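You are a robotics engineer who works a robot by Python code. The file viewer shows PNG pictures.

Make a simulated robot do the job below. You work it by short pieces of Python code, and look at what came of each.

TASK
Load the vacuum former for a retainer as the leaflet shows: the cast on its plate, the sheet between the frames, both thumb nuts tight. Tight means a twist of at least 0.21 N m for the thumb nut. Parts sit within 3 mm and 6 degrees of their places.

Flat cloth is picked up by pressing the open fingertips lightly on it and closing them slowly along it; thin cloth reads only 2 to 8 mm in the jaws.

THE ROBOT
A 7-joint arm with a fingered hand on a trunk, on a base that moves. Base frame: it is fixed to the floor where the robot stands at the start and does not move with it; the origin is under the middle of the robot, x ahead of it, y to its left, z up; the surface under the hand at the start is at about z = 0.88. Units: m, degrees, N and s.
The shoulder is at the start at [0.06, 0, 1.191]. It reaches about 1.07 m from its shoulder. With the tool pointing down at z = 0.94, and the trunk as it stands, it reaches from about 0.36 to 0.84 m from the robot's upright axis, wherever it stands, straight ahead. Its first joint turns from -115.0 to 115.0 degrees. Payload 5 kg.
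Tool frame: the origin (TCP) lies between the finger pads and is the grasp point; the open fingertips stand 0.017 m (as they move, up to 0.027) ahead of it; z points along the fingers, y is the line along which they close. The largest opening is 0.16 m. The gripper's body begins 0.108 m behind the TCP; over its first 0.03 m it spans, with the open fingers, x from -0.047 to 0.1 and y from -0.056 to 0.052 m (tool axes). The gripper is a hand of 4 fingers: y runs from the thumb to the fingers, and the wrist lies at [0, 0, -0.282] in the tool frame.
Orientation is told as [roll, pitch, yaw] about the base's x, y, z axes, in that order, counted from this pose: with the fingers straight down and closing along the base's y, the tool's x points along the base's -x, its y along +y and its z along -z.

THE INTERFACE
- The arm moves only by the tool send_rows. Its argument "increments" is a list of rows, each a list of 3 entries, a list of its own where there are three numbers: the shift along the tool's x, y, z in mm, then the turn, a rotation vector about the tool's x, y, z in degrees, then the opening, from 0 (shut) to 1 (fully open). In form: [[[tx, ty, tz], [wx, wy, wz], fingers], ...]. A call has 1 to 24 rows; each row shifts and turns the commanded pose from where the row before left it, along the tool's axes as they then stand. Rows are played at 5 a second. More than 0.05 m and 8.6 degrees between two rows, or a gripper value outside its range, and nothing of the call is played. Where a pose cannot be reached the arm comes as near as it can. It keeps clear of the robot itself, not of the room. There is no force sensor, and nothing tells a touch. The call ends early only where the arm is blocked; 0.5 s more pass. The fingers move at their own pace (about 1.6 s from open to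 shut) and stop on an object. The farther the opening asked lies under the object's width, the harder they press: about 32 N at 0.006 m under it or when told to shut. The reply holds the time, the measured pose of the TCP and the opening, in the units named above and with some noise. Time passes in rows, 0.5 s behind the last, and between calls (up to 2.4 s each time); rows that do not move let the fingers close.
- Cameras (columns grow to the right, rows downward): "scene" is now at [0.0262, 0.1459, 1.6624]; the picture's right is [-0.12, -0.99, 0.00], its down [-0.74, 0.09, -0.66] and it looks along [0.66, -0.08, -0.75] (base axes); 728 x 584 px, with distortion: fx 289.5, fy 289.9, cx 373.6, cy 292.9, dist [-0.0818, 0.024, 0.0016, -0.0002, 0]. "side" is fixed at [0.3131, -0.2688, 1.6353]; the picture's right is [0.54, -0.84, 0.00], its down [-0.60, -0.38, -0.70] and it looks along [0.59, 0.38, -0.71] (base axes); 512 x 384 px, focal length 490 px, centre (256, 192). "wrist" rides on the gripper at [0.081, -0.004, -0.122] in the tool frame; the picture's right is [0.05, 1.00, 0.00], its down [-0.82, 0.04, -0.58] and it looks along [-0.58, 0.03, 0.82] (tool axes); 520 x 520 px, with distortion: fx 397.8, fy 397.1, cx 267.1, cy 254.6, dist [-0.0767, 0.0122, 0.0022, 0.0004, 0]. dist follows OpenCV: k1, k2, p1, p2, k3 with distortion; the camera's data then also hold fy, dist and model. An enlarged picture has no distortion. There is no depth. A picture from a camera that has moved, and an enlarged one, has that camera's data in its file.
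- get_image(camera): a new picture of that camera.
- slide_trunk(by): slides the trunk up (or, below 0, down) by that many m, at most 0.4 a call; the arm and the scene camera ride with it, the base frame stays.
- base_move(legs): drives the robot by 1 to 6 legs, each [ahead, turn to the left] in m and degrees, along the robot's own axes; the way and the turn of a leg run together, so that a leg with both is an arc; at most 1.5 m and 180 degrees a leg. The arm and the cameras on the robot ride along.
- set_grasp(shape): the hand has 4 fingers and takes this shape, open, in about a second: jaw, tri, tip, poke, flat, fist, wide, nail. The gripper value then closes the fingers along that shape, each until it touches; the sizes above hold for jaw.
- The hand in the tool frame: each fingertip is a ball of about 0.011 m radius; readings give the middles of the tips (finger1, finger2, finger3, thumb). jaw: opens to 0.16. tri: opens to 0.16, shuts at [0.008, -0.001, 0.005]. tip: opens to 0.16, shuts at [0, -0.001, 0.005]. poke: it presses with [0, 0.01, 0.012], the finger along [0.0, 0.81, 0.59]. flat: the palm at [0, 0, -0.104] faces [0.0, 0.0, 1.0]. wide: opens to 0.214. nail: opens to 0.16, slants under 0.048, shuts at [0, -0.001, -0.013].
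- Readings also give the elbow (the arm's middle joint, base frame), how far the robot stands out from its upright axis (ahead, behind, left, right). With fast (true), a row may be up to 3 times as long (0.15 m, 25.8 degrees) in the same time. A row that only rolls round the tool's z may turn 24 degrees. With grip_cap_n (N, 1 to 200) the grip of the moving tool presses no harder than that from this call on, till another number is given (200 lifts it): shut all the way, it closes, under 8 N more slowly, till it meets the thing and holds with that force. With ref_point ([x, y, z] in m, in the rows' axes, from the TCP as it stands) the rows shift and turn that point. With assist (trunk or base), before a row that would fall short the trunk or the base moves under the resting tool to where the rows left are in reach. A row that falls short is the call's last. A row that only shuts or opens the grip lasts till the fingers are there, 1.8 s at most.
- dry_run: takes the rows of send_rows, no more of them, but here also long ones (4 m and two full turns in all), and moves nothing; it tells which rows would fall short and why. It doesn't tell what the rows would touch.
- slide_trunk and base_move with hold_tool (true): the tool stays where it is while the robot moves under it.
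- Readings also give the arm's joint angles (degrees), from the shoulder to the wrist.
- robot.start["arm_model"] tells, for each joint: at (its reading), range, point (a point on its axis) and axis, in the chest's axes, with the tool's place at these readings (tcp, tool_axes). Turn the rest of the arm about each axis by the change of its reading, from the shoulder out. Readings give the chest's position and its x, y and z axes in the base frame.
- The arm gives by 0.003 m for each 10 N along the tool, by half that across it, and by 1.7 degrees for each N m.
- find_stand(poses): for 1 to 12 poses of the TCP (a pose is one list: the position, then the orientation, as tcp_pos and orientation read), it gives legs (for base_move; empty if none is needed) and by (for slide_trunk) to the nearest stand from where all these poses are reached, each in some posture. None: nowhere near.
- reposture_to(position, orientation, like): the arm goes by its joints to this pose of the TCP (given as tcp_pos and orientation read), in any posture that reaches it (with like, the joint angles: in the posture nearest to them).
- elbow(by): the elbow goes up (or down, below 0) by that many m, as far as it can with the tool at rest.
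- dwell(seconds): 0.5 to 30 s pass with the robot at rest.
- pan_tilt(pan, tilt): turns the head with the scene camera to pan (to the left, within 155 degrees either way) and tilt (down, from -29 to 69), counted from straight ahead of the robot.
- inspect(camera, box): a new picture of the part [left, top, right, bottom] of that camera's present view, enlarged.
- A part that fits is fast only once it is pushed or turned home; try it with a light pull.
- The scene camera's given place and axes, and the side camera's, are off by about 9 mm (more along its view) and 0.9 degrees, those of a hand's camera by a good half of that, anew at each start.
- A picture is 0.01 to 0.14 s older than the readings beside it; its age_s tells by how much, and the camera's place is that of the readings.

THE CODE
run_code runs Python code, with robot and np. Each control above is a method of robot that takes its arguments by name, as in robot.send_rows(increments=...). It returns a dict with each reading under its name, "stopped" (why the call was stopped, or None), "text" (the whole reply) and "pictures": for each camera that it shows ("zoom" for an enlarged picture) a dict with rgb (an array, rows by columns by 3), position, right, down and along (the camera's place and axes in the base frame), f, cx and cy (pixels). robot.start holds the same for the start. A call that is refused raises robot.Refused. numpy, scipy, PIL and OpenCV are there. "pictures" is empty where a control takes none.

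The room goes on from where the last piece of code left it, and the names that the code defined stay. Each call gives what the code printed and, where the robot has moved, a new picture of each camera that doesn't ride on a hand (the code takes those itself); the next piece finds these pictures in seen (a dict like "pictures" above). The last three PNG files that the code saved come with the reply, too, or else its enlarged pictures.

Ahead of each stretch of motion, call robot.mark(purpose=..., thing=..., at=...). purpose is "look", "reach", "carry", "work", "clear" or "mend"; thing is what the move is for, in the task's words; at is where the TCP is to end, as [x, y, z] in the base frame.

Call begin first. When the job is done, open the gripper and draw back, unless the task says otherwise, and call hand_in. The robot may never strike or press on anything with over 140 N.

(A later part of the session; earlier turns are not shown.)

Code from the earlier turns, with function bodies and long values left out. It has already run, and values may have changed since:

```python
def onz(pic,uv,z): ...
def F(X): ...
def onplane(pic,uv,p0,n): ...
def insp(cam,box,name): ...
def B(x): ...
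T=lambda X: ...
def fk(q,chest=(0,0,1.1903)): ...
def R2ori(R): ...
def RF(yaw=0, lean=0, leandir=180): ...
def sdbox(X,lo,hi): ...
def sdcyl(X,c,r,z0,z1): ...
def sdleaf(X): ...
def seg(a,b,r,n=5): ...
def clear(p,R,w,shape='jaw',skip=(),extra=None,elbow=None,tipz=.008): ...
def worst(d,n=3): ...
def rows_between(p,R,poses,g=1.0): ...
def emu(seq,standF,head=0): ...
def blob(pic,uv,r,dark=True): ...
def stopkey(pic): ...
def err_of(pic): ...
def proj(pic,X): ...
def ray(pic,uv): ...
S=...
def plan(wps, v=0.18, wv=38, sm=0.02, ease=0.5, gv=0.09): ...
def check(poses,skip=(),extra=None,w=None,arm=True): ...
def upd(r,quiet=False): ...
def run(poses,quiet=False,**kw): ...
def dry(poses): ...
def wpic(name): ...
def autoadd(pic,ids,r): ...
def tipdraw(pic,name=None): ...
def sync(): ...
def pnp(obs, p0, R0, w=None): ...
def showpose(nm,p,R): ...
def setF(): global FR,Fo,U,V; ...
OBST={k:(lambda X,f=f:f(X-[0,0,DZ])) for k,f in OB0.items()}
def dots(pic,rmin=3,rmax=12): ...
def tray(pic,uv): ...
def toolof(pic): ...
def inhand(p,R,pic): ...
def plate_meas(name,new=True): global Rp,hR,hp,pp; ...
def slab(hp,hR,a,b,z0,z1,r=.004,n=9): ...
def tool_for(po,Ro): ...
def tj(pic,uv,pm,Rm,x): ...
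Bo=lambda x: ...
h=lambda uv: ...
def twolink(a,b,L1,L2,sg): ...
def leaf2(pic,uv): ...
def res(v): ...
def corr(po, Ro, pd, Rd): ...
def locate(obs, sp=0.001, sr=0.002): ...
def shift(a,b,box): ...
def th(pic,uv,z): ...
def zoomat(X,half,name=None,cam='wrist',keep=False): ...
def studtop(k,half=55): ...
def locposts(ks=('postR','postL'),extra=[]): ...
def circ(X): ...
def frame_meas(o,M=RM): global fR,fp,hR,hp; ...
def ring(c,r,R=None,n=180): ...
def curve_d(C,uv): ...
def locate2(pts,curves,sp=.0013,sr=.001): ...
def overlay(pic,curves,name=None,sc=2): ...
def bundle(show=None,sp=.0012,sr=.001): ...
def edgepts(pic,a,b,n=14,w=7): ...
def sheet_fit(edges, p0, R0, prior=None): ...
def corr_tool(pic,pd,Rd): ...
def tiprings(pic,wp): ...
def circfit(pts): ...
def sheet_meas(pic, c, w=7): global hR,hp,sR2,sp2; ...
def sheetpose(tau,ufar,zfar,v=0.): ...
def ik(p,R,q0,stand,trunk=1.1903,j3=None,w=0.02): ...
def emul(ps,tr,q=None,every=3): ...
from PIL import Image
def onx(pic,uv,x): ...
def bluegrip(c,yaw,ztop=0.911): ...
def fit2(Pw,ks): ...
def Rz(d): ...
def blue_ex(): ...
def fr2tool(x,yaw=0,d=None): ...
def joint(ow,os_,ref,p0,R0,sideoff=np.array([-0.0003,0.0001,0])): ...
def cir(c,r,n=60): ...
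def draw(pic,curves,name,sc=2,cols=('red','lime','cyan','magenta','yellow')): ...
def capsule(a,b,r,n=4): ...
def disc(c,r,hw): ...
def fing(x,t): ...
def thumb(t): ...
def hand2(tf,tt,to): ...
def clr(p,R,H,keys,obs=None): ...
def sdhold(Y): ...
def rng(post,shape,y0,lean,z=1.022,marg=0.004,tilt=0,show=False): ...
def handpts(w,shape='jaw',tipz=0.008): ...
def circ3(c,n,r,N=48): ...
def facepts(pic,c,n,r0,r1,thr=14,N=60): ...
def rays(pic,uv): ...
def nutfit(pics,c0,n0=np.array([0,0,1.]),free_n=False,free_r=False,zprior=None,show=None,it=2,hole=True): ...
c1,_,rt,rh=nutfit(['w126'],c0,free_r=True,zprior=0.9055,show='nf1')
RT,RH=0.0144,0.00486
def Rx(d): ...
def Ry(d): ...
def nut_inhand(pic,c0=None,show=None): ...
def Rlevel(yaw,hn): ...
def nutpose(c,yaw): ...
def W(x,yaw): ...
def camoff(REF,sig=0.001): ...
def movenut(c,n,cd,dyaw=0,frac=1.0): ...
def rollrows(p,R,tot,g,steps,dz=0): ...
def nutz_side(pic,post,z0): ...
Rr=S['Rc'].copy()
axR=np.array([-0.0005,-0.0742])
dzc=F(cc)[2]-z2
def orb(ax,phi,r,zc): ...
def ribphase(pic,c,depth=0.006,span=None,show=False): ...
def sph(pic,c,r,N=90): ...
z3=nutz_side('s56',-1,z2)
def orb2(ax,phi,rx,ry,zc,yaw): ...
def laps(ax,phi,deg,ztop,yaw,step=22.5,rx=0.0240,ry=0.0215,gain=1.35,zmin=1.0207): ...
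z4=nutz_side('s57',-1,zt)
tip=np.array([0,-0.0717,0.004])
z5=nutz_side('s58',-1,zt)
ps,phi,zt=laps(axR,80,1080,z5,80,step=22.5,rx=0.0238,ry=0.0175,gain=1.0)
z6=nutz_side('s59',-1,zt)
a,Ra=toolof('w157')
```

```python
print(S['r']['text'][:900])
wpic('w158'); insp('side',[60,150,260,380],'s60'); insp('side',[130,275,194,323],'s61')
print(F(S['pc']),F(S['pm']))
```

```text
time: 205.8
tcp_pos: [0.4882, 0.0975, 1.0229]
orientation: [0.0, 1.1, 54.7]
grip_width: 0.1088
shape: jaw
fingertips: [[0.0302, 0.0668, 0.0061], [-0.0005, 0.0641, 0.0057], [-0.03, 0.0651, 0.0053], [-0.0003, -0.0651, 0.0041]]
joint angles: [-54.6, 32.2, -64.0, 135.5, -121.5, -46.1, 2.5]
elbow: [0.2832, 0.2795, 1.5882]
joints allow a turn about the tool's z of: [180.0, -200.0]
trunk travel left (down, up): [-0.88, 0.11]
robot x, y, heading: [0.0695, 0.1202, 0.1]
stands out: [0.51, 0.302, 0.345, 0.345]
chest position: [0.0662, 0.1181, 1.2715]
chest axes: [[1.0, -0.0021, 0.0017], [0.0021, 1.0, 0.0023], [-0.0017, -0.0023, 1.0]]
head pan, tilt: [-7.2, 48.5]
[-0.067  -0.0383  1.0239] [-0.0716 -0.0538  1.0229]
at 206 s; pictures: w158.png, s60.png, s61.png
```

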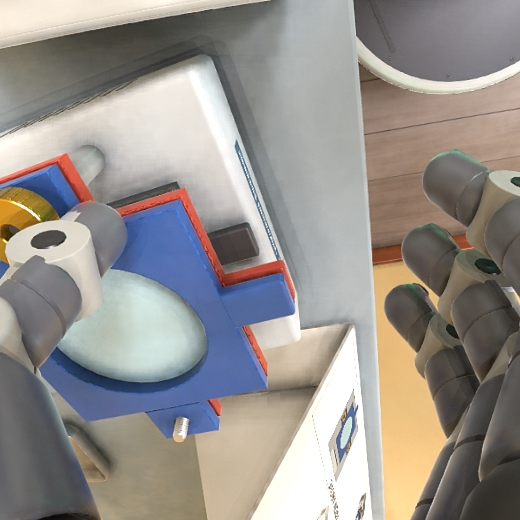

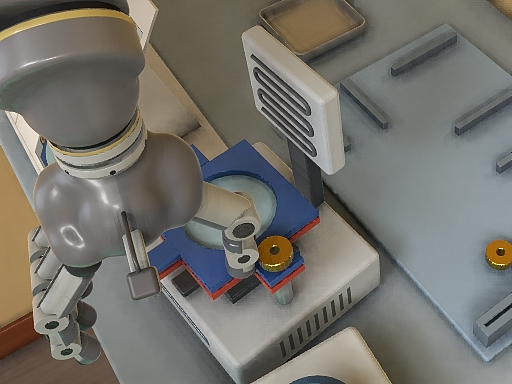

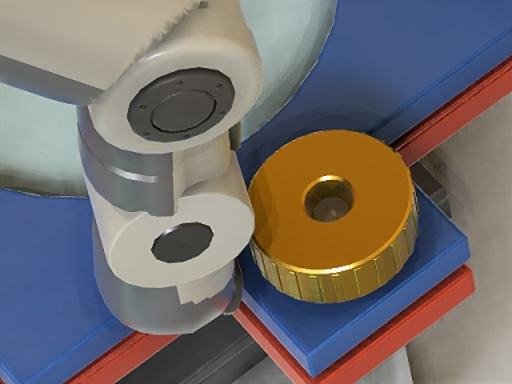

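```python
insp('side',[88,226,216,340],'s62')
insp('wrist',[140,380,240,470],'w159')
for pic,uv,k,z in (('s61',(309,352),'eRF',1.006),('s61',(469,238),'eRB',1.006),('s59',(107,293),'rFR',1.006),('s59',(465,33),'rBR',1.006),('s60',(246,139),'rBL',1.006),('w157',(466,214),'rFR',1.006),('w157',(130,157),'eRF',1.006),('w158',(178,437),'studL',1.0208)):
    print(k,np.round(F(onz(pic,uv,z)),4))
a,Ra=toolof('w157'); th=a+Ra@np.array([0,-0.0651,0.004]); print('thumb',F(th),'tool',F(a))
for z in (1.0215,1.024,1.026,1.028): print(z,F(onz('s61',(329,199),z)))
draw('s61',[sph('s61',th,0.013)],'o_s61')
```

```text
eRF [ 0.0061 -0.0915  1.006 ]
eRB [ 0.0413 -0.0883  1.006 ]
rFR [-0.0385 -0.0675  1.006 ]
rBR [ 0.0792 -0.0534  1.006 ]
rBL [0.065  0.0627 1.006 ]
rFR [-0.0405 -0.071   1.006 ]
eRF [ 0.0085 -0.0905  1.006 ]
studL [0.0029 0.0679 1.0208]
thumb [-0.0085 -0.0692  1.0216] tool [-0.0716 -0.0531  1.0256]
1.0215 [ 0.0213 -0.0755  1.0215]
1.024 [ 0.0208 -0.077   1.024 ]
1.026 [ 0.0204 -0.0783  1.026 ]
1.028 [ 0.02   -0.0795  1.028 ]
at 206 s; pictures: s62.png, w159.png, o_s61.png
```

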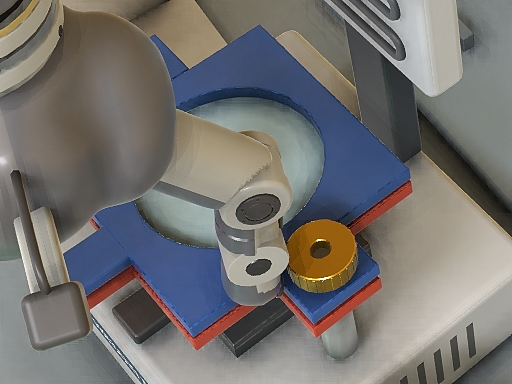

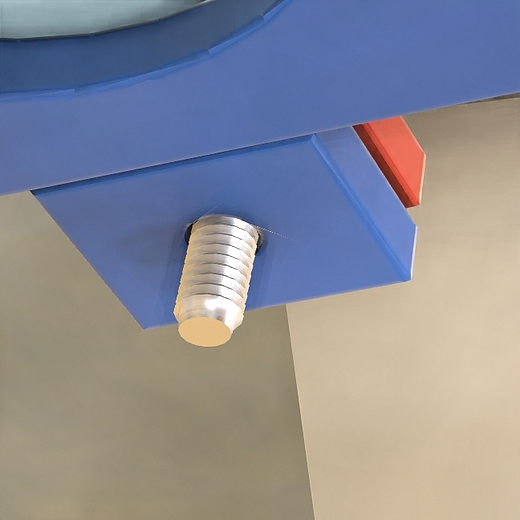

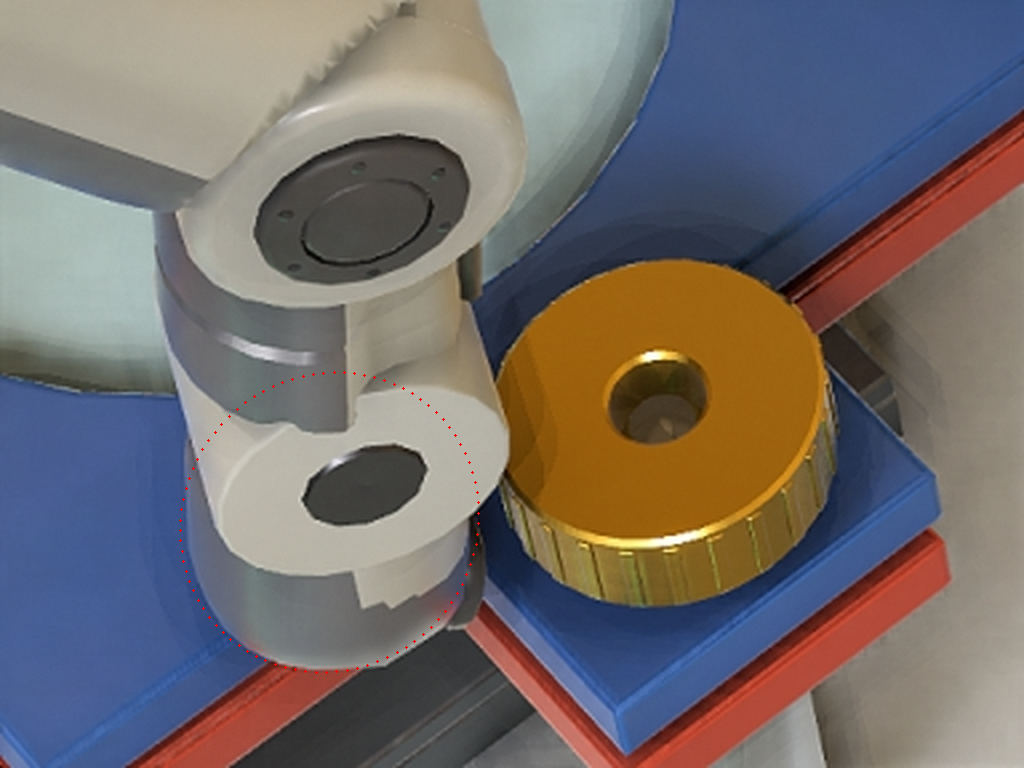

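```python
for uv in ((225,314),(236,312),(241,280)):
    X_=onplane('s61',uv,a+Ra@np.array([0,-0.0651-0.0125,0]),Ra[:,1]); print('nail in tool',np.round(Ra.T@(X_-a),4),F(X_))
pU=B([-0.081,-0.059,1.0242]); 
robot.mark(purpose="mend",thing="thumb nut",at=[float(x) for x in pU+np.array([0,0,0.008])])
p0=S['pc'].copy()
ps=[(p0+(pU-p0)*f,Rr,S['g']) for f in (0.25,0.6,0.88,1.0)]+[(pU+np.array([0,0,d]),Rr,S['g']) for d in (0.003,0.007,0.008)]
run(ps)
print(S['r']['chest position'],S['r']['robot x, y, heading'])
wpic('w160'); insp('side',[88,226,216,340],'s63')
```

```text
nail in tool [-0.1927 -0.0776  0.3221] [0.0498 0.1088 0.7   ]
nail in tool [-0.0954 -0.0776  0.1735] [0.0264 0.0171 0.8503]
nail in tool [-0.0158 -0.0776  0.0416] [ 0.0073 -0.0577  0.9837]
t 207.6 stopped None F [-0.0794 -0.0607  1.0307] ori [0.0, -0.1, 59.2] w 0.1096 q [-55.5, 28.6, -66.2, 137.9, -123.6, -45.1, -3.0] tr 1.2727
  meas-cmd mm [ 1.6 -1.7 -1.5] deg [ 0.1  -0.02  0.18] tips [[0.0302, 0.0668, 0.0061], [-0.0005, 0.0641, 0.0057], [-0.03, 0.0651, 0.0053], [0.0002, -0.0675, 0.0044]]
[0.0674, 0.1208, 1.2727] [0.0697, 0.1202, 0.1]
at 208 s; pictures: scene, side, w160.png, s63.png
```

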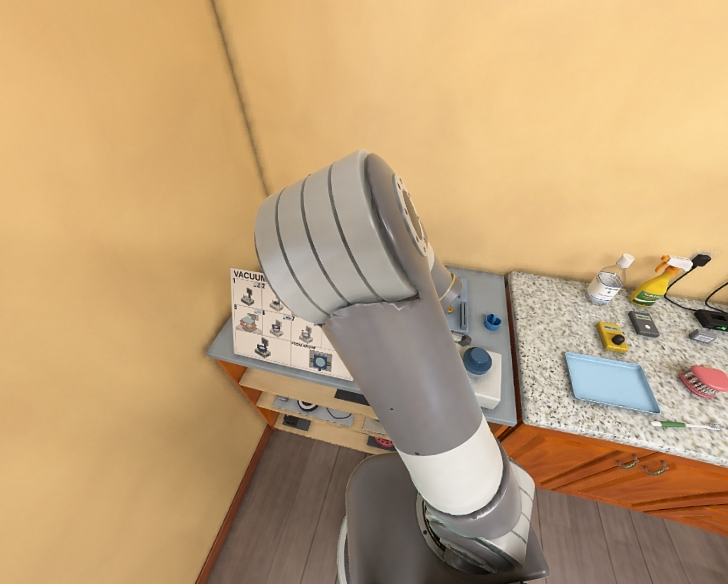

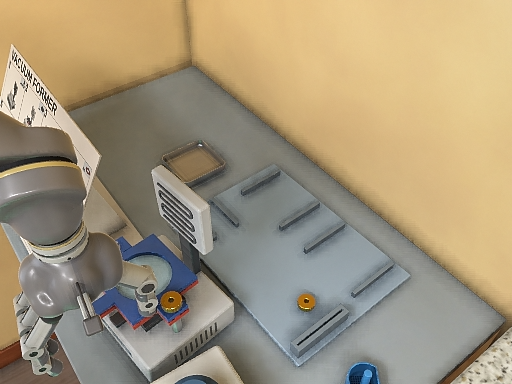

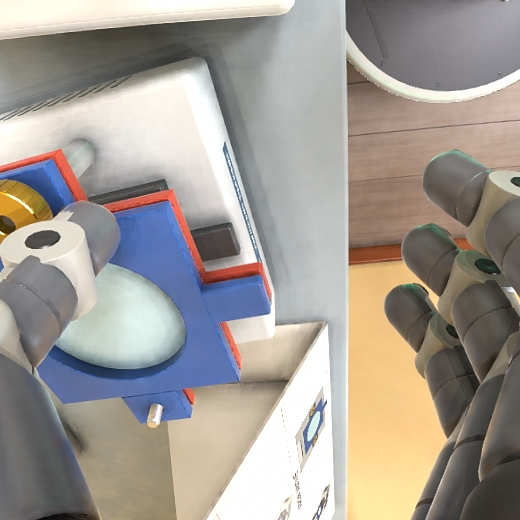

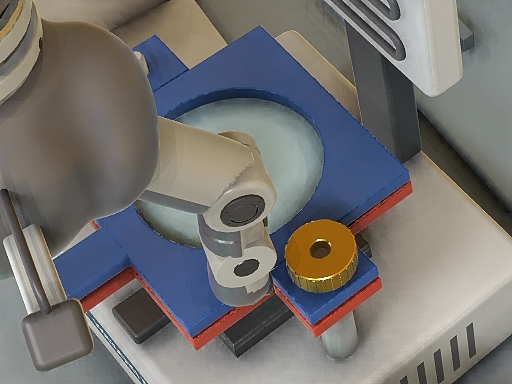

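```python
insp('side',[130,275,194,323],'s64'); insp('side',[140,160,225,265],'s65')
old=[('s49',(309,27)),('s49',(437,190)),('s49',(193,326)),('s46',(381,225)),('s46',(250,304)),('s49',(205,26)),('s49',(58,254))]
new=[('s63',(262,25.5)),('s63',(411,169)),('s63',(192.5,325)),('s61',(469,238)),('s61',(309,352)),('s63',(153,35)),None]
A=np.array([F(onz(p,uv,1.006))[:2] for (p,uv),n in zip(old,new) if n]); Bm=np.array([F(onz(*n,1.006))[:2] for n in new if n])
a0,b0=A.mean(0),Bm.mean(0); H=(A-a0).T@(Bm-b0); y=np.arctan2(H[0,1]-H[1,0],H[0,0]+H[1,1]); R2=np.array([[np.cos(y),-np.sin(y)],[np.sin(y),np.cos(y)]]); t2=b0-R2@a0
print(np.degrees(y),t2,np.round((A@R2.T+t2-Bm)*1000,1))
YF=np.degrees(y)
def G(x): x=np.array(x,float); return np.r_[R2@x[:2]+t2,x[2]]     # former coordinates -> F
print('posts',G([0,-0.074,1.0208]),G([0,0.074,1.0208]))
def nutz_side(pic,post,z0,ax=None):
    if ax is None: ax=G([0.0001,-0.0746,0])[:2]+R2@np.array([-0.00037,0.00011]) if post<0 else G([0.0004,0.0730,0])[:2]
    c,_,_,_=nutfit([pic],B([ax[0],ax[1],z0]),zprior=z0,free_r=True,it=3)
    uv=np.ravel(proj(pic,c)); A=F(onz(pic,uv,z0)); B_=F(onz(pic,uv,z0+0.01)); d=(B_-A)
    t=((ax-A[:2])@d[:2])/(d[:2]@d[:2]); X_=A+t*d; print('nut top z',round(X_[2],5),'miss',np.round((X_[:2]-ax)*1000,2)); return X_[2]
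z6=nutz_side('s64',-1,1.0235)
```

```text
7.133338897643837 [ 0.012  -0.0041] [[-1.4  0.7]
 [ 0.3  0.9]
 [ 0.9  1.7]
 [-0.7 -0.7]
 [-0.2 -2. ]
 [ 1.  -0.6]]
posts [ 0.0212 -0.0775  1.0208] [0.0028 0.0694 1.0208]
nut [ 0.0208 -0.0764  1.0235] tilt(F) [0. 0.] r 0.01452 0.00484 n [60, 30] med res mm 0.042
nut top z 1.0257 miss [-0.64  0.22]
at 208 s; pictures: s64.png, s65.png
```

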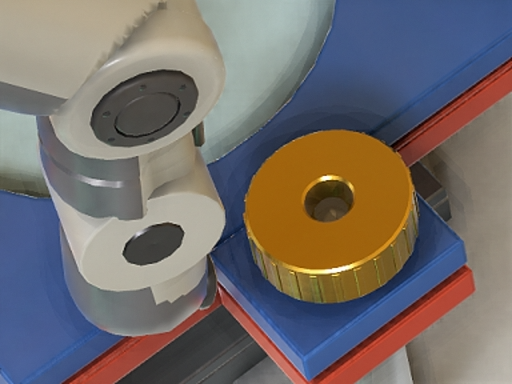

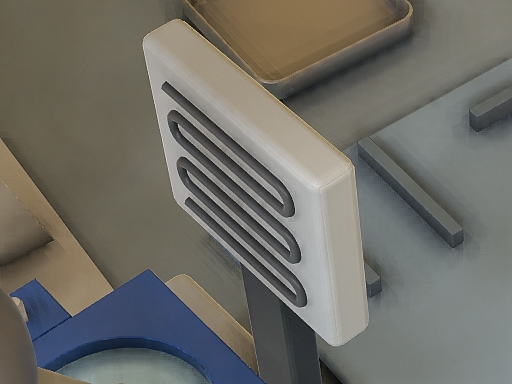

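```python
def Ginv(Y):
    q=Y.copy(); q[:,:2]=(Y[:,:2]-t2)@R2; return q
if 'OB0' not in globals(): OB0=dict(OBST)
for k in ('heater','coil','column','former','postL','postR','plate','cast','red','blue'):
    OBST[k]=(lambda f:(lambda Y:f(Ginv(Y))))(OB0[k])
insp('wrist',[0,140,130,270],'w161'); insp('wrist',[110,370,210,450],'w162')
a,Ra=toolof('w161'); print(F(a),F(S['pc']))
c,n,_,_=nutfit(['w161'],B([0.021,-0.077,1.025]),it=3,show='nf3')
```

```text
Traceback (most recent call last):
  File "code181", line 5, in <module>
    OBST[k]=(lambda f:(lambda Y:f(Ginv(Y))))(OB0[k])
                                             ~~~^^^
KeyError: 'plate'
at 208 s; pictures: none, as the robot has not moved
```

```python
print('deck corners',[np.round(Ginv(F(onz(p,uv,0.9439))[None])[0],3) for p,uv in (('w160',(205,62)),('s63',(286,30)),('s60',(379,255)))])
FO={'heater':lambda Y:sdbox(Y,(0.074,-0.06,1.04),(0.096,0.06,1.155)),
'coil':lambda Y:sdbox(Y,(0.0745,-0.045,1.059),(0.08,0.045,1.13))-0.003,
'column':lambda Y:sdbox(Y,(0.081,-0.015,0.9),(0.103,0.015,1.1)),
'former':lambda Y:sdbox(Y,(-0.085,-0.102,0.8),(0.112,0.102,0.944)),
'postL':lambda Y:sdcyl(Y,(0,0.074),0.004,0.9,1.0208),'postR':lambda Y:sdcyl(Y,(0,-0.074),0.004,0.9,1.0208),
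'blue':lambda Y: np.minimum(np.minimum(sdbox(Y,(-0.059,-0.059,0.991),(0.059,0.059,1.006)),sdbox(Y,(-0.018,-0.089,0.991),(0.018,0.089,1.006))),sdbox(Y,(-0.0895,-0.011,0.991),(0,0.011,1.006)))}
for k in ('plate','cast','red'): OBST.pop(k,None)
for k in FO: OBST[k]=(lambda f:(lambda Y:f(Ginv(Y))))(FO[k])
insp('wrist',[0,140,130,270],'w161'); insp('wrist',[110,370,210,450],'w162')
a,Ra=toolof('w161'); print(F(a),F(S['pc']))
c,n,_,_=nutfit(['w161'],B([0.021,-0.077,1.025]),it=3,show='nf3')
draw('s65',[np.array([B(G([u,v,z])) for u in (0.074,0.096) for v in (-0.06,0.06) for z in np.linspace(1.04,1.155,30)])],'o_s65')
```

```text
deck corners [array([-0.083, -0.101,  0.944]), array([0.091, 0.096, 0.944]), array([ 0.093, -0.1  ,  0.944])]
[-0.0813 -0.0594  1.0333] [-0.081  -0.059   1.0322]
nut [ 0.0194 -0.0775  1.0257] tilt(F) [0. 0.] r 0.0144 0.00486 n [12, 10] med res mm 0.024
at 208 s; pictures: w162.png, nf3.png, o_s65.png
```

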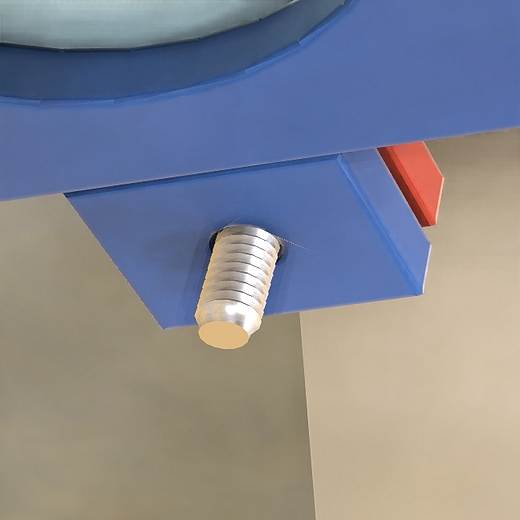

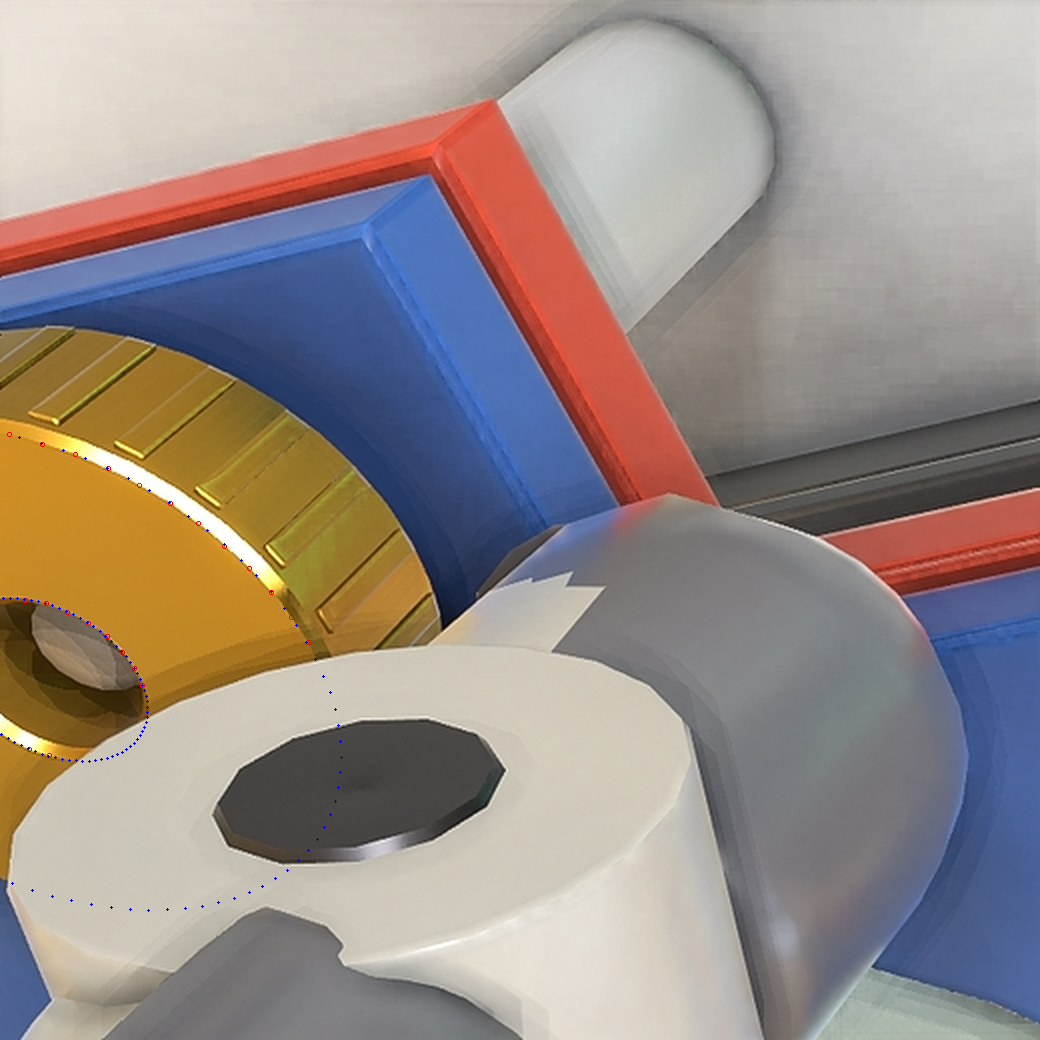

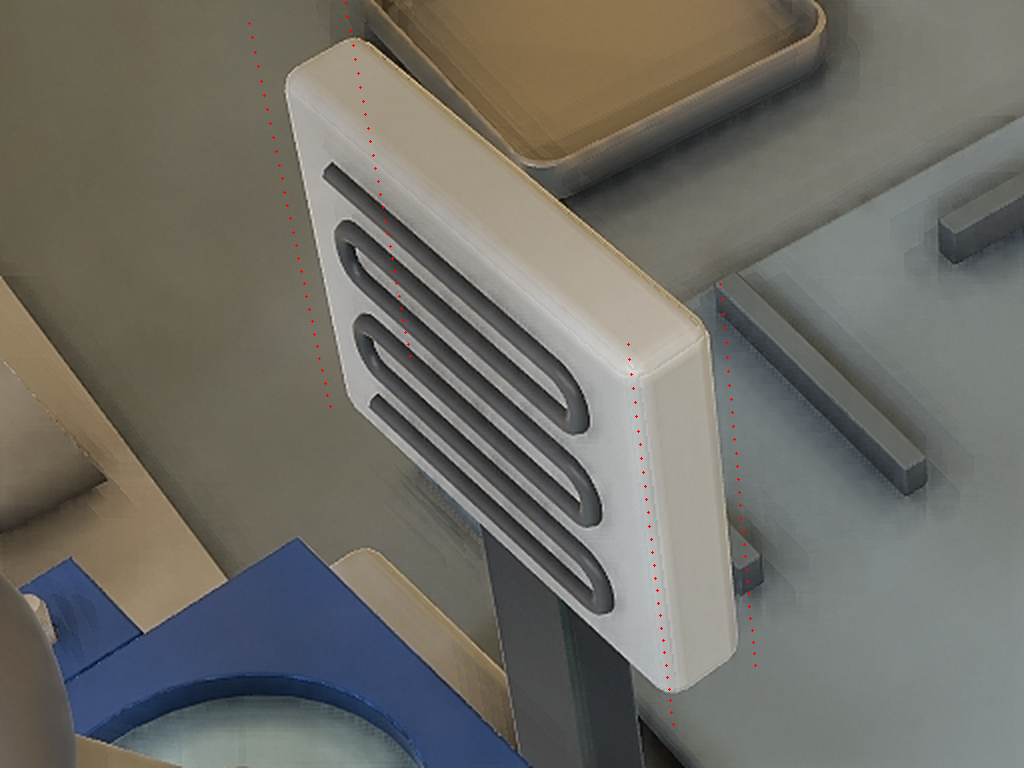

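```python
axR=np.array([0.0201,-0.0772]); tip=np.array([0,-0.0712,0.004]); dzc=-0.0006; z6=1.025
robot.mark(purpose="work",thing="thumb nut",at=[float(x) for x in orb2(axR,-10,0.0238,0.0172,1.0245,80)[0]])
ps=[orb2(axR,168,0.027,0.026,1.026,80),orb2(axR,162,0.0245,0.0195,1.0246,80)]
l,phi,zt=laps(axR,162,172+360,z6,80,step=24.2,rx=0.0238,ry=0.0172,gain=1.0,zmin=1.0251)
ps+=l; print(len(ps),phi)
check(ps,skip=['nutF','holder'])
run(ps)
insp('side',[130,275,194,323],'s66'); wpic('w163')
```

```text
24 -370.00000000000006
24 rows; clear postR:-3 blue:5 coil:35 heater:35 column:57 | ik err 0.0 [ -47.   34.  -62.  131. -121.  -49.   -5.]
t 212.9 stopped None F [-0.0292 -0.0655  1.0283] ori [-0.2, -0.3, 59.9] w 0.1116 q [-46.4, 33.2, -61.3, 130.4, -120.7, -48.9, -5.6] tr 1.2707
  meas-cmd mm [ 3.9  2.3 -0.2] deg [ 0.26 -0.25  0.88] tips [[0.0302, 0.0668, 0.0061], [-0.0005, 0.0641, 0.0057], [-0.03, 0.0651, 0.0053], [-0.0001, -0.0763, 0.0025]]
at 213 s; pictures: scene, side, s66.png, w163.png
```

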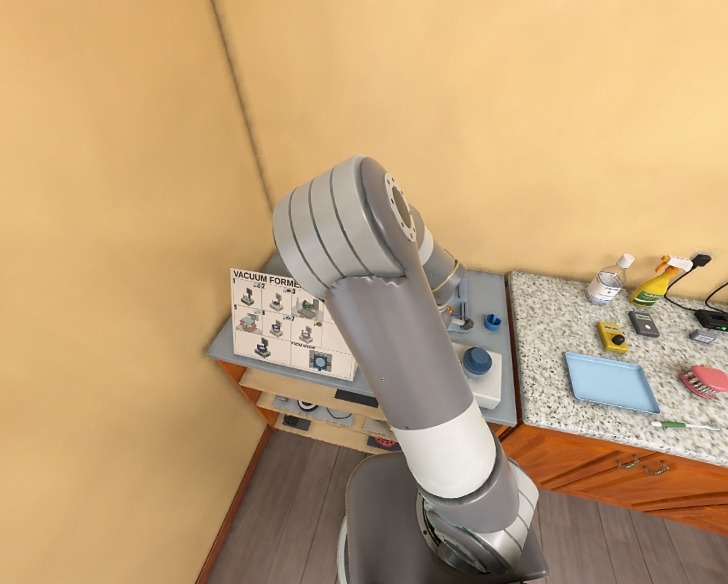

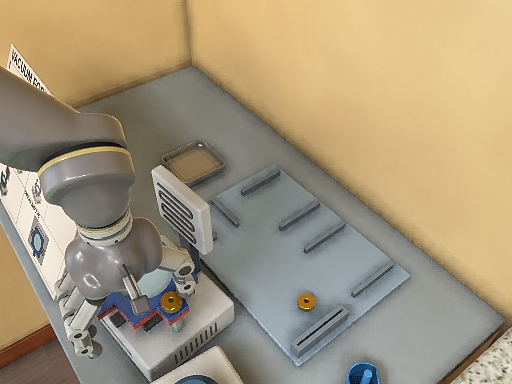

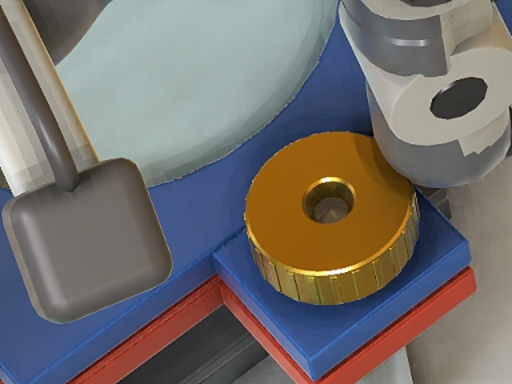

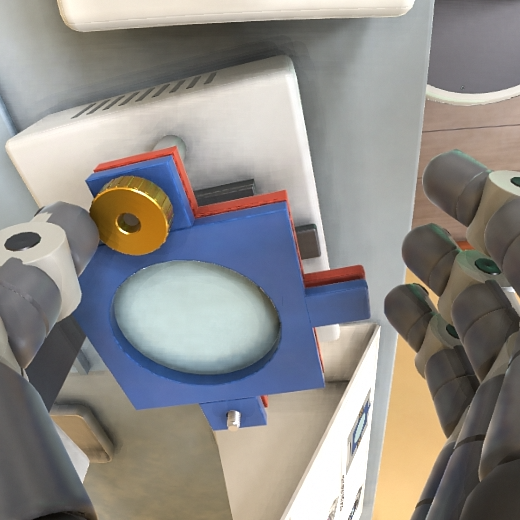

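```python
z7=nutz_side('s66',-1,1.024); nutz_side('s64',-1,1.024)
insp('wrist',[70,135,210,275],'w164'); insp('wrist',[105,198,151,244],'w165')
a,Ra=toolof('w164'); nh=Ra.T@(B([0.0205,-0.0775,1.024])-a); nh,nhn,c7,n7=nut_inhand('w164')
```

```text
nut [ 0.0206 -0.0771  1.024 ] tilt(F) [0. 0.] r 0.01448 0.00483 n [55, 30] med res mm 0.036
nut top z 1.02511 miss [-0.64  0.22]
nut [ 0.0207 -0.0767  1.024 ] tilt(F) [0. 0.] r 0.01451 0.00483 n [60, 30] med res mm 0.057
nut top z 1.02569 miss [-0.64  0.22]
nut [ 0.0217 -0.0768  1.0244] tilt(F) [0.  0.1] r 0.0144 0.00486 n [55, 30] med res mm 0.029
nut in tool [ 0.0053 -0.0512  0.0056] axis deg [-0.4 -0.3] tool [-0.0281 -0.0635  1.0298]
at 213 s; pictures: w164.png, w165.png
```

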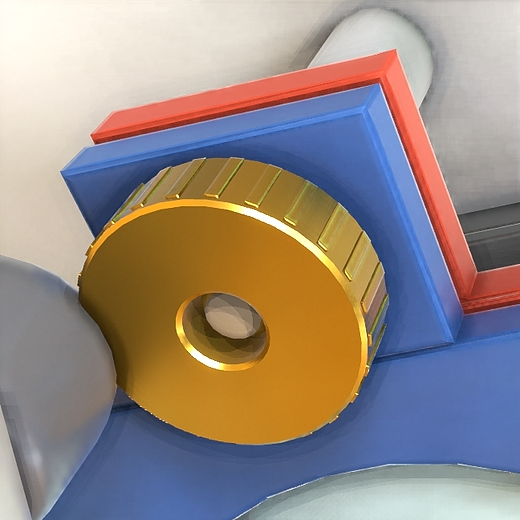

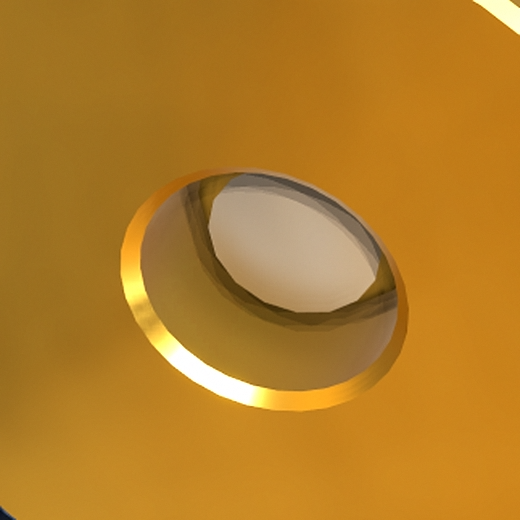

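```python
draw('w165',[cir(c7-[0,0,d],0.003) for d in (0.003,0.0035,0.004,0.0045)]+[cir(c7,RH)],'o_w165')
# free length of the left stud over the blue frame, from w162
cT=onz('w162',(224,334.5),1.0208)
draw('w162',[cir(cT,0.003)]+[cir(cT-[0,0,d],0.00455) for d in (0.0135,0.0145,0.0155,0.0165)],'o_w162',sc=3)
Image.open('o_w162.png').crop((500,600,950,1100)).resize((900,1000),Image.LANCZOS).save('o_w162.png')
cN=onz('w126',(259.5,294),0.9055)
draw('w126',[cir(c1-[0,0,d],0.0043) for d in (0.014,0.015,0.016,0.017)]+[cir(c1-[0,0,0.0006],0.0043)],'o_w126',sc=4)
Image.open('o_w126.png').crop((780,920,1300,1420)).resize((1040,1000),Image.LANCZOS).save('o_w126.png')
```

```text
at 213 s; pictures: o_w165.png, o_w162.png, o_w126.png
```

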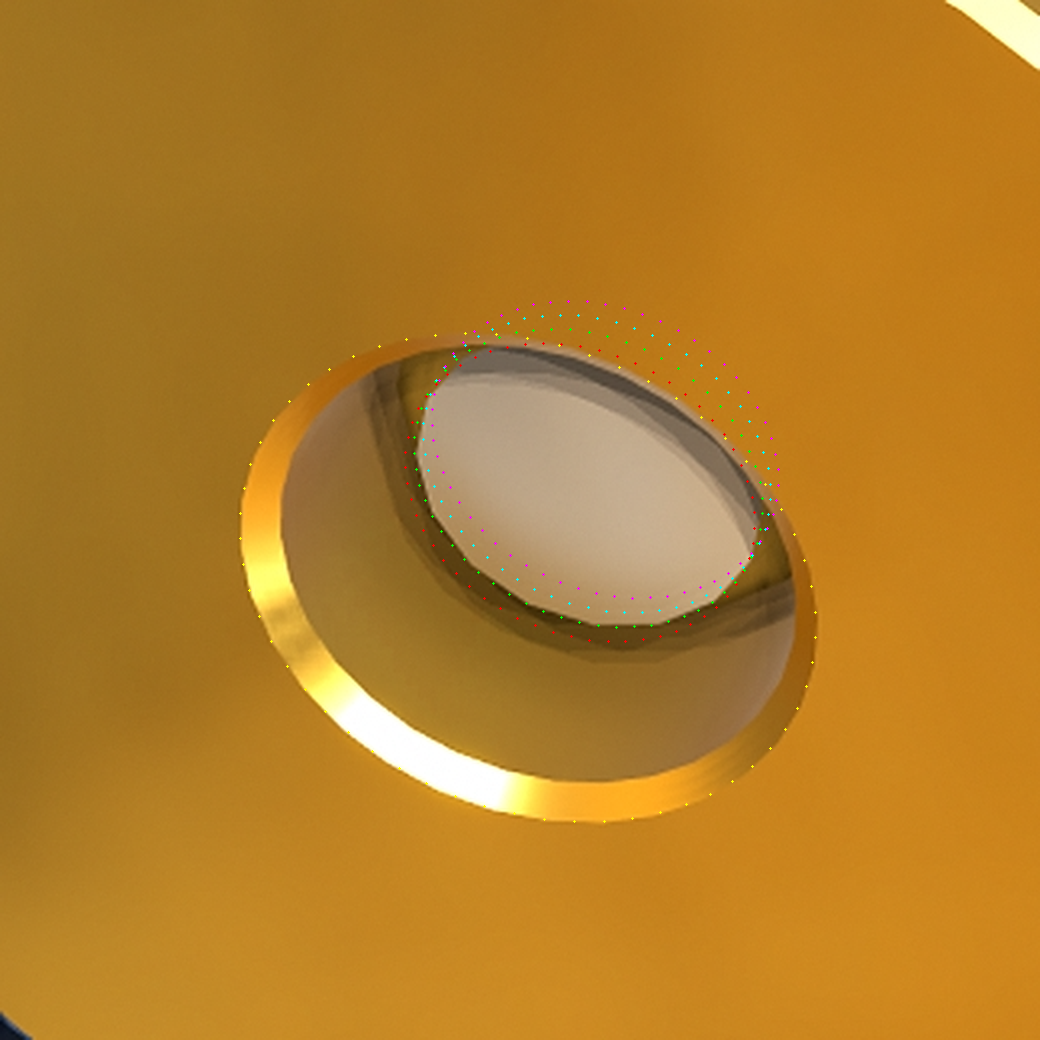

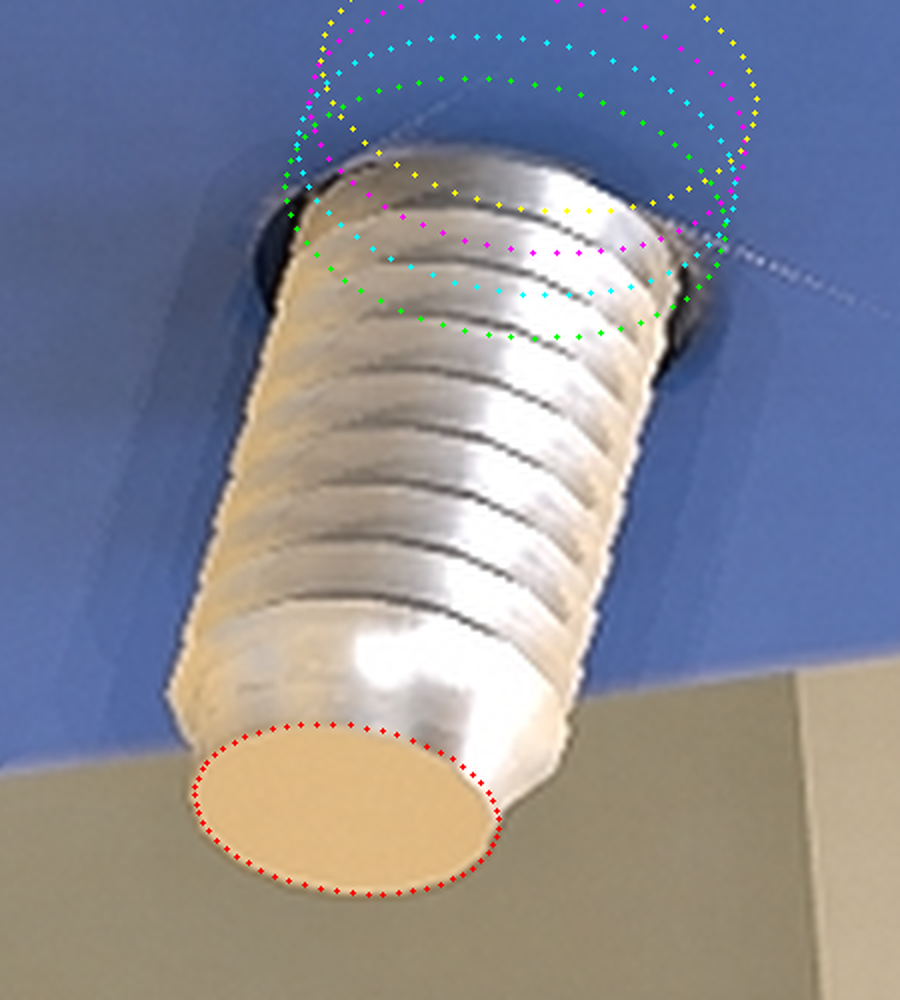

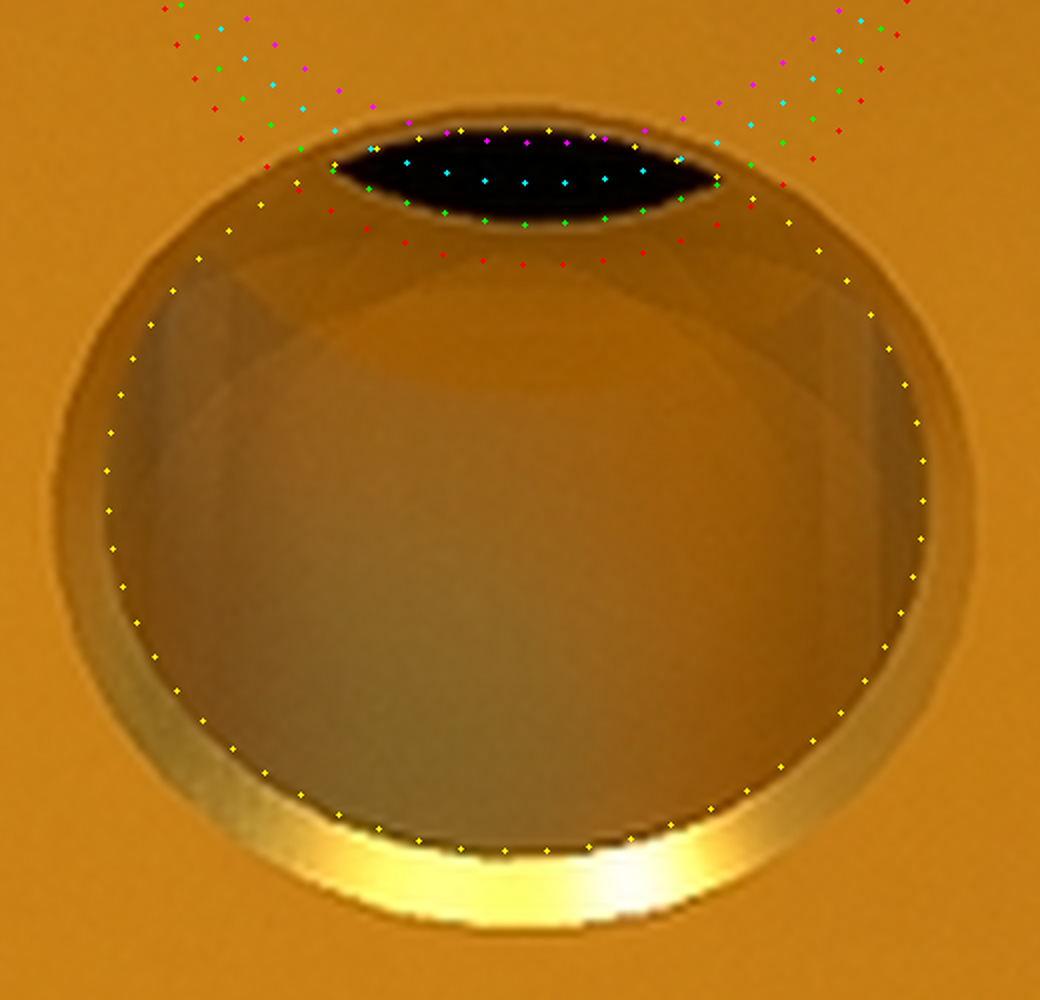

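```python
def crop(name,box,k=2):
    im=Image.open(name+'.png').crop(box); im.resize((im.width*k,im.height*k),Image.LANCZOS).save(name+'.png')
cT=onz('w124',(211,311),1.0208)
draw('w124',[cir(cT,0.003)]+[cir(cT-[0,0,d],0.00455) for d in (0.011,0.012,0.013,0.014)],'o_w124',sc=3); crop('o_w124',(480,480,980,1040))
cT=onz('s40',(331,272),1.0208)
draw('s40',[cir(cT,0.003)]+[cir(cT-[0,0,d],0.00455) for d in (0.020,0.0215,0.023)],'o_s40',sc=8); crop('o_s40',(2450,2050,2900,2550))
# vertical edge of the stack at the ear's front corner, from the hand camera
X0=onz('w164',(363,106),1.0088)
draw('w164',[np.array([X0-[0,0,d] for d in (0,0.002,0.004,0.006,0.008,0.010,0.012,0.014,0.016,0.018,0.020)])],'o_w164',sc=6,cols=('yellow',)); crop('o_w164',(1950,180,2600,760))
```

```text
at 213 s; pictures: o_w124.png, o_s40.png, o_w164.png
```

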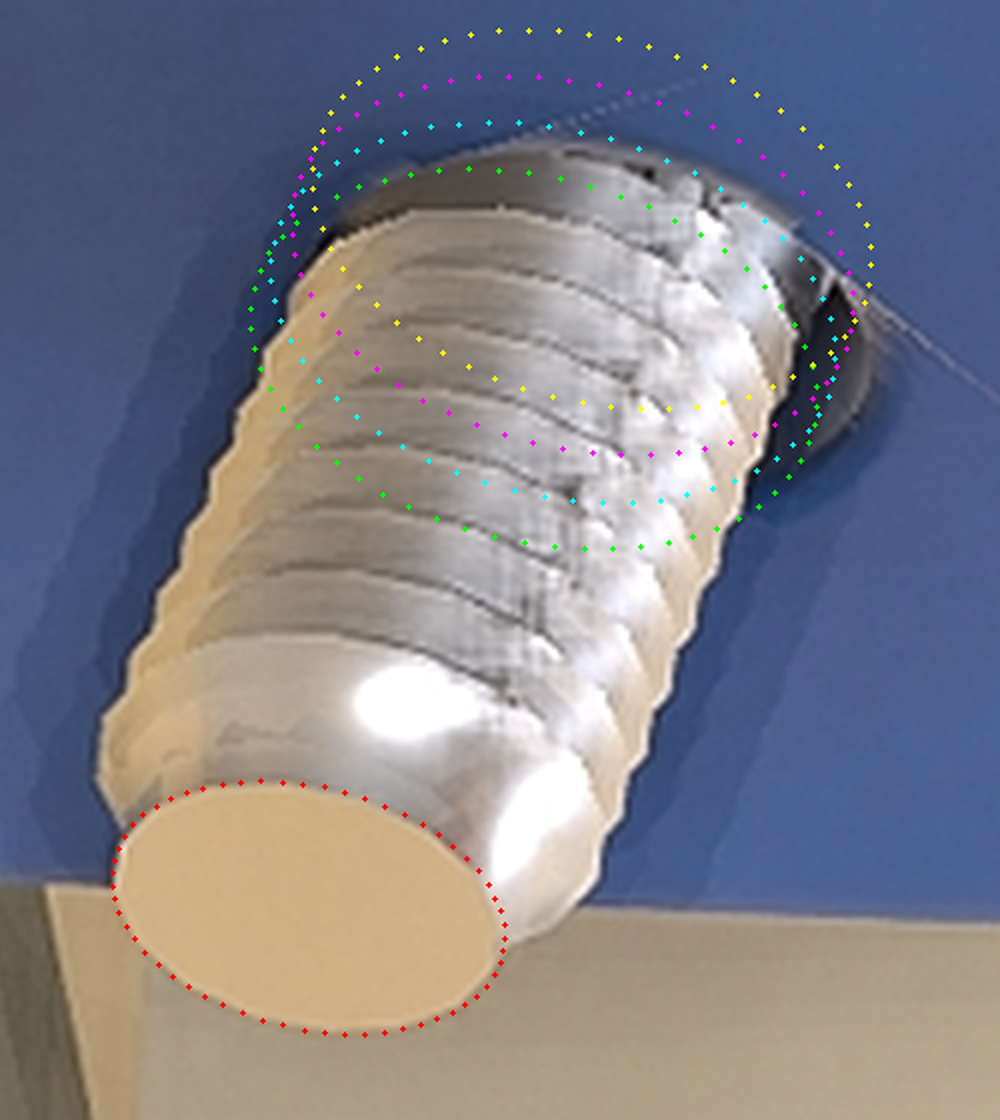

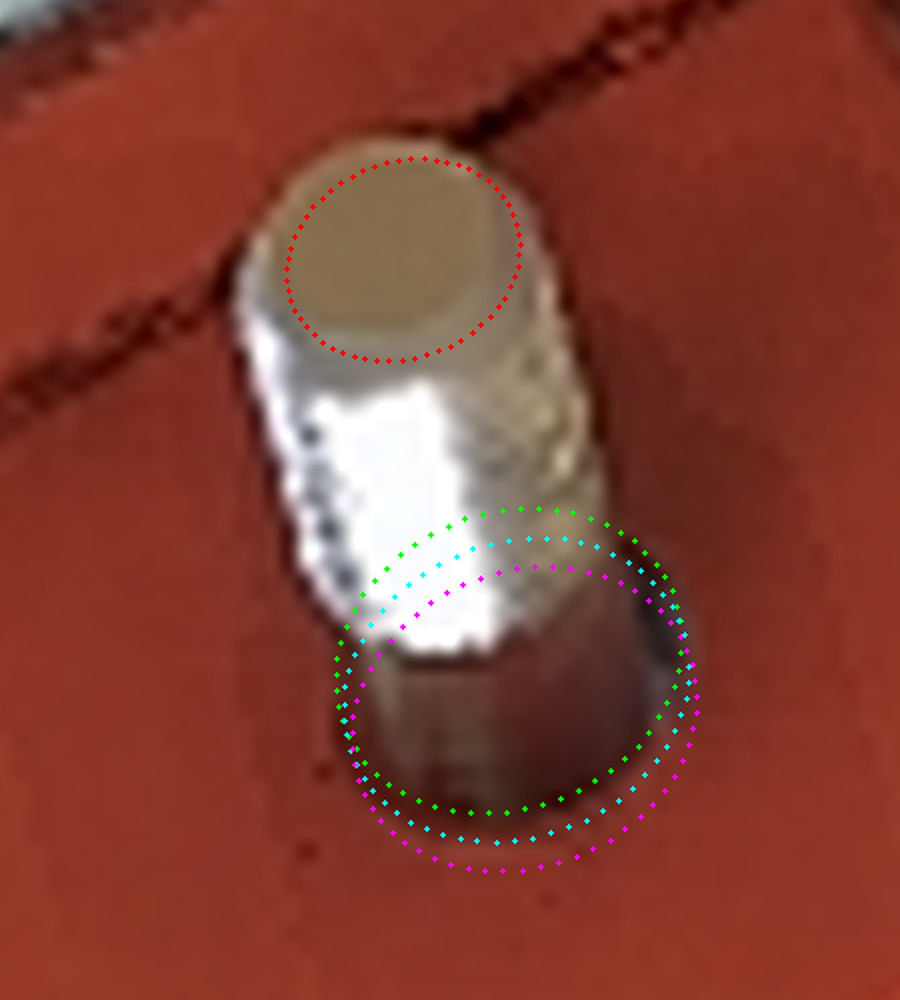

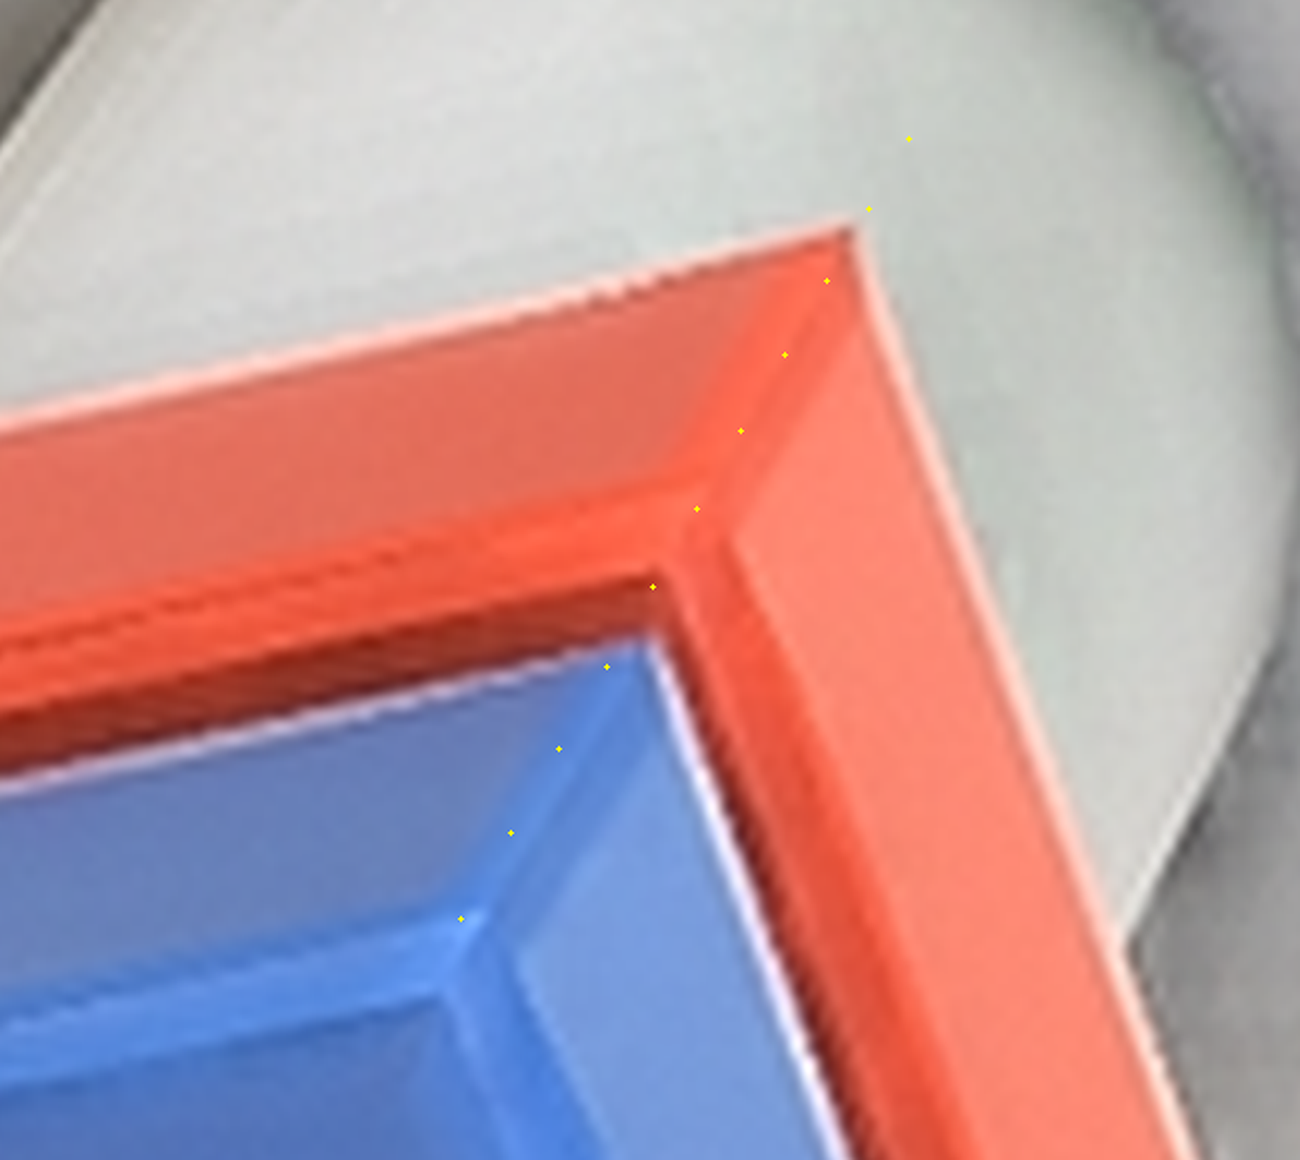

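```python
FO['blue']=lambda Y: np.minimum(np.minimum(sdbox(Y,(-0.059,-0.059,0.991),(0.059,0.059,1.0088)),sdbox(Y,(-0.018,-0.089,0.991),(0.018,0.089,1.0088))),sdbox(Y,(-0.0895,-0.011,0.991),(0,0.011,1.0088)))
OBST['blue']=lambda Y: FO['blue'](Ginv(Y))
p0=S['pc'].copy(); pP=B([axR[0],axR[1],1.0283])+Rr@np.array([0,0.0003,0])
print(F(p0),F(pP))
fs=[0.1,0.27,0.45,0.63,0.80,0.93,1.0]; ws=[0.11,0.106,0.09,0.074,0.058,0.046,0.042]
ps=[(p0+(pP-p0)*f+np.array([0,0,0.0015*np.sin(np.pi*f)]),Rr,w/0.16) for f,w in zip(fs,ws)]
check(ps,skip=['nutF','holder'])
robot.mark(purpose="reach",thing="thumb nut",at=[float(x) for x in pP])
run(ps)
insp('wrist',[180,150,350,320],'w166'); wpic('w167')
nh=np.array([0,0,0.004]); nh,nhn,c8,n8=nut_inhand('w166')
```

```text
[-0.0331 -0.0678  1.0285] [ 0.0198 -0.0771  1.0283]
7 rows; clear postR:2 blue:3 heater:16 coil:26 pot:61 | ik err 0.0 [ -39.   38.  -58.  122. -119.  -54.   -4.]
t 214.8 stopped None F [ 0.0186 -0.078   1.0275] ori [0.3, -0.1, 59.1] w 0.053 q [-38.4, 38.1, -58.1, 122.1, -119.0, -53.9, -4.7] tr 1.271
  meas-cmd mm [-1.2 -0.9 -0.8] deg [0.15 0.28 0.08] tips [[0.0297, 0.037, 0.0072], [-0.0001, 0.0385, 0.0063], [-0.0303, 0.0368, 0.0074], [-0.0003, -0.0402, 0.0041]]
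nut [ 0.0215 -0.0776  1.0243] tilt(F) [0.1 0.1] r 0.0144 0.00486 n [60, 30] med res mm 0.023
nut in tool [ 0.001  -0.0012  0.0039] axis deg [-0.2  0. ] tool [ 0.0205 -0.0764  1.0282]
at 215 s; pictures: scene, side, w166.png, w167.png
```

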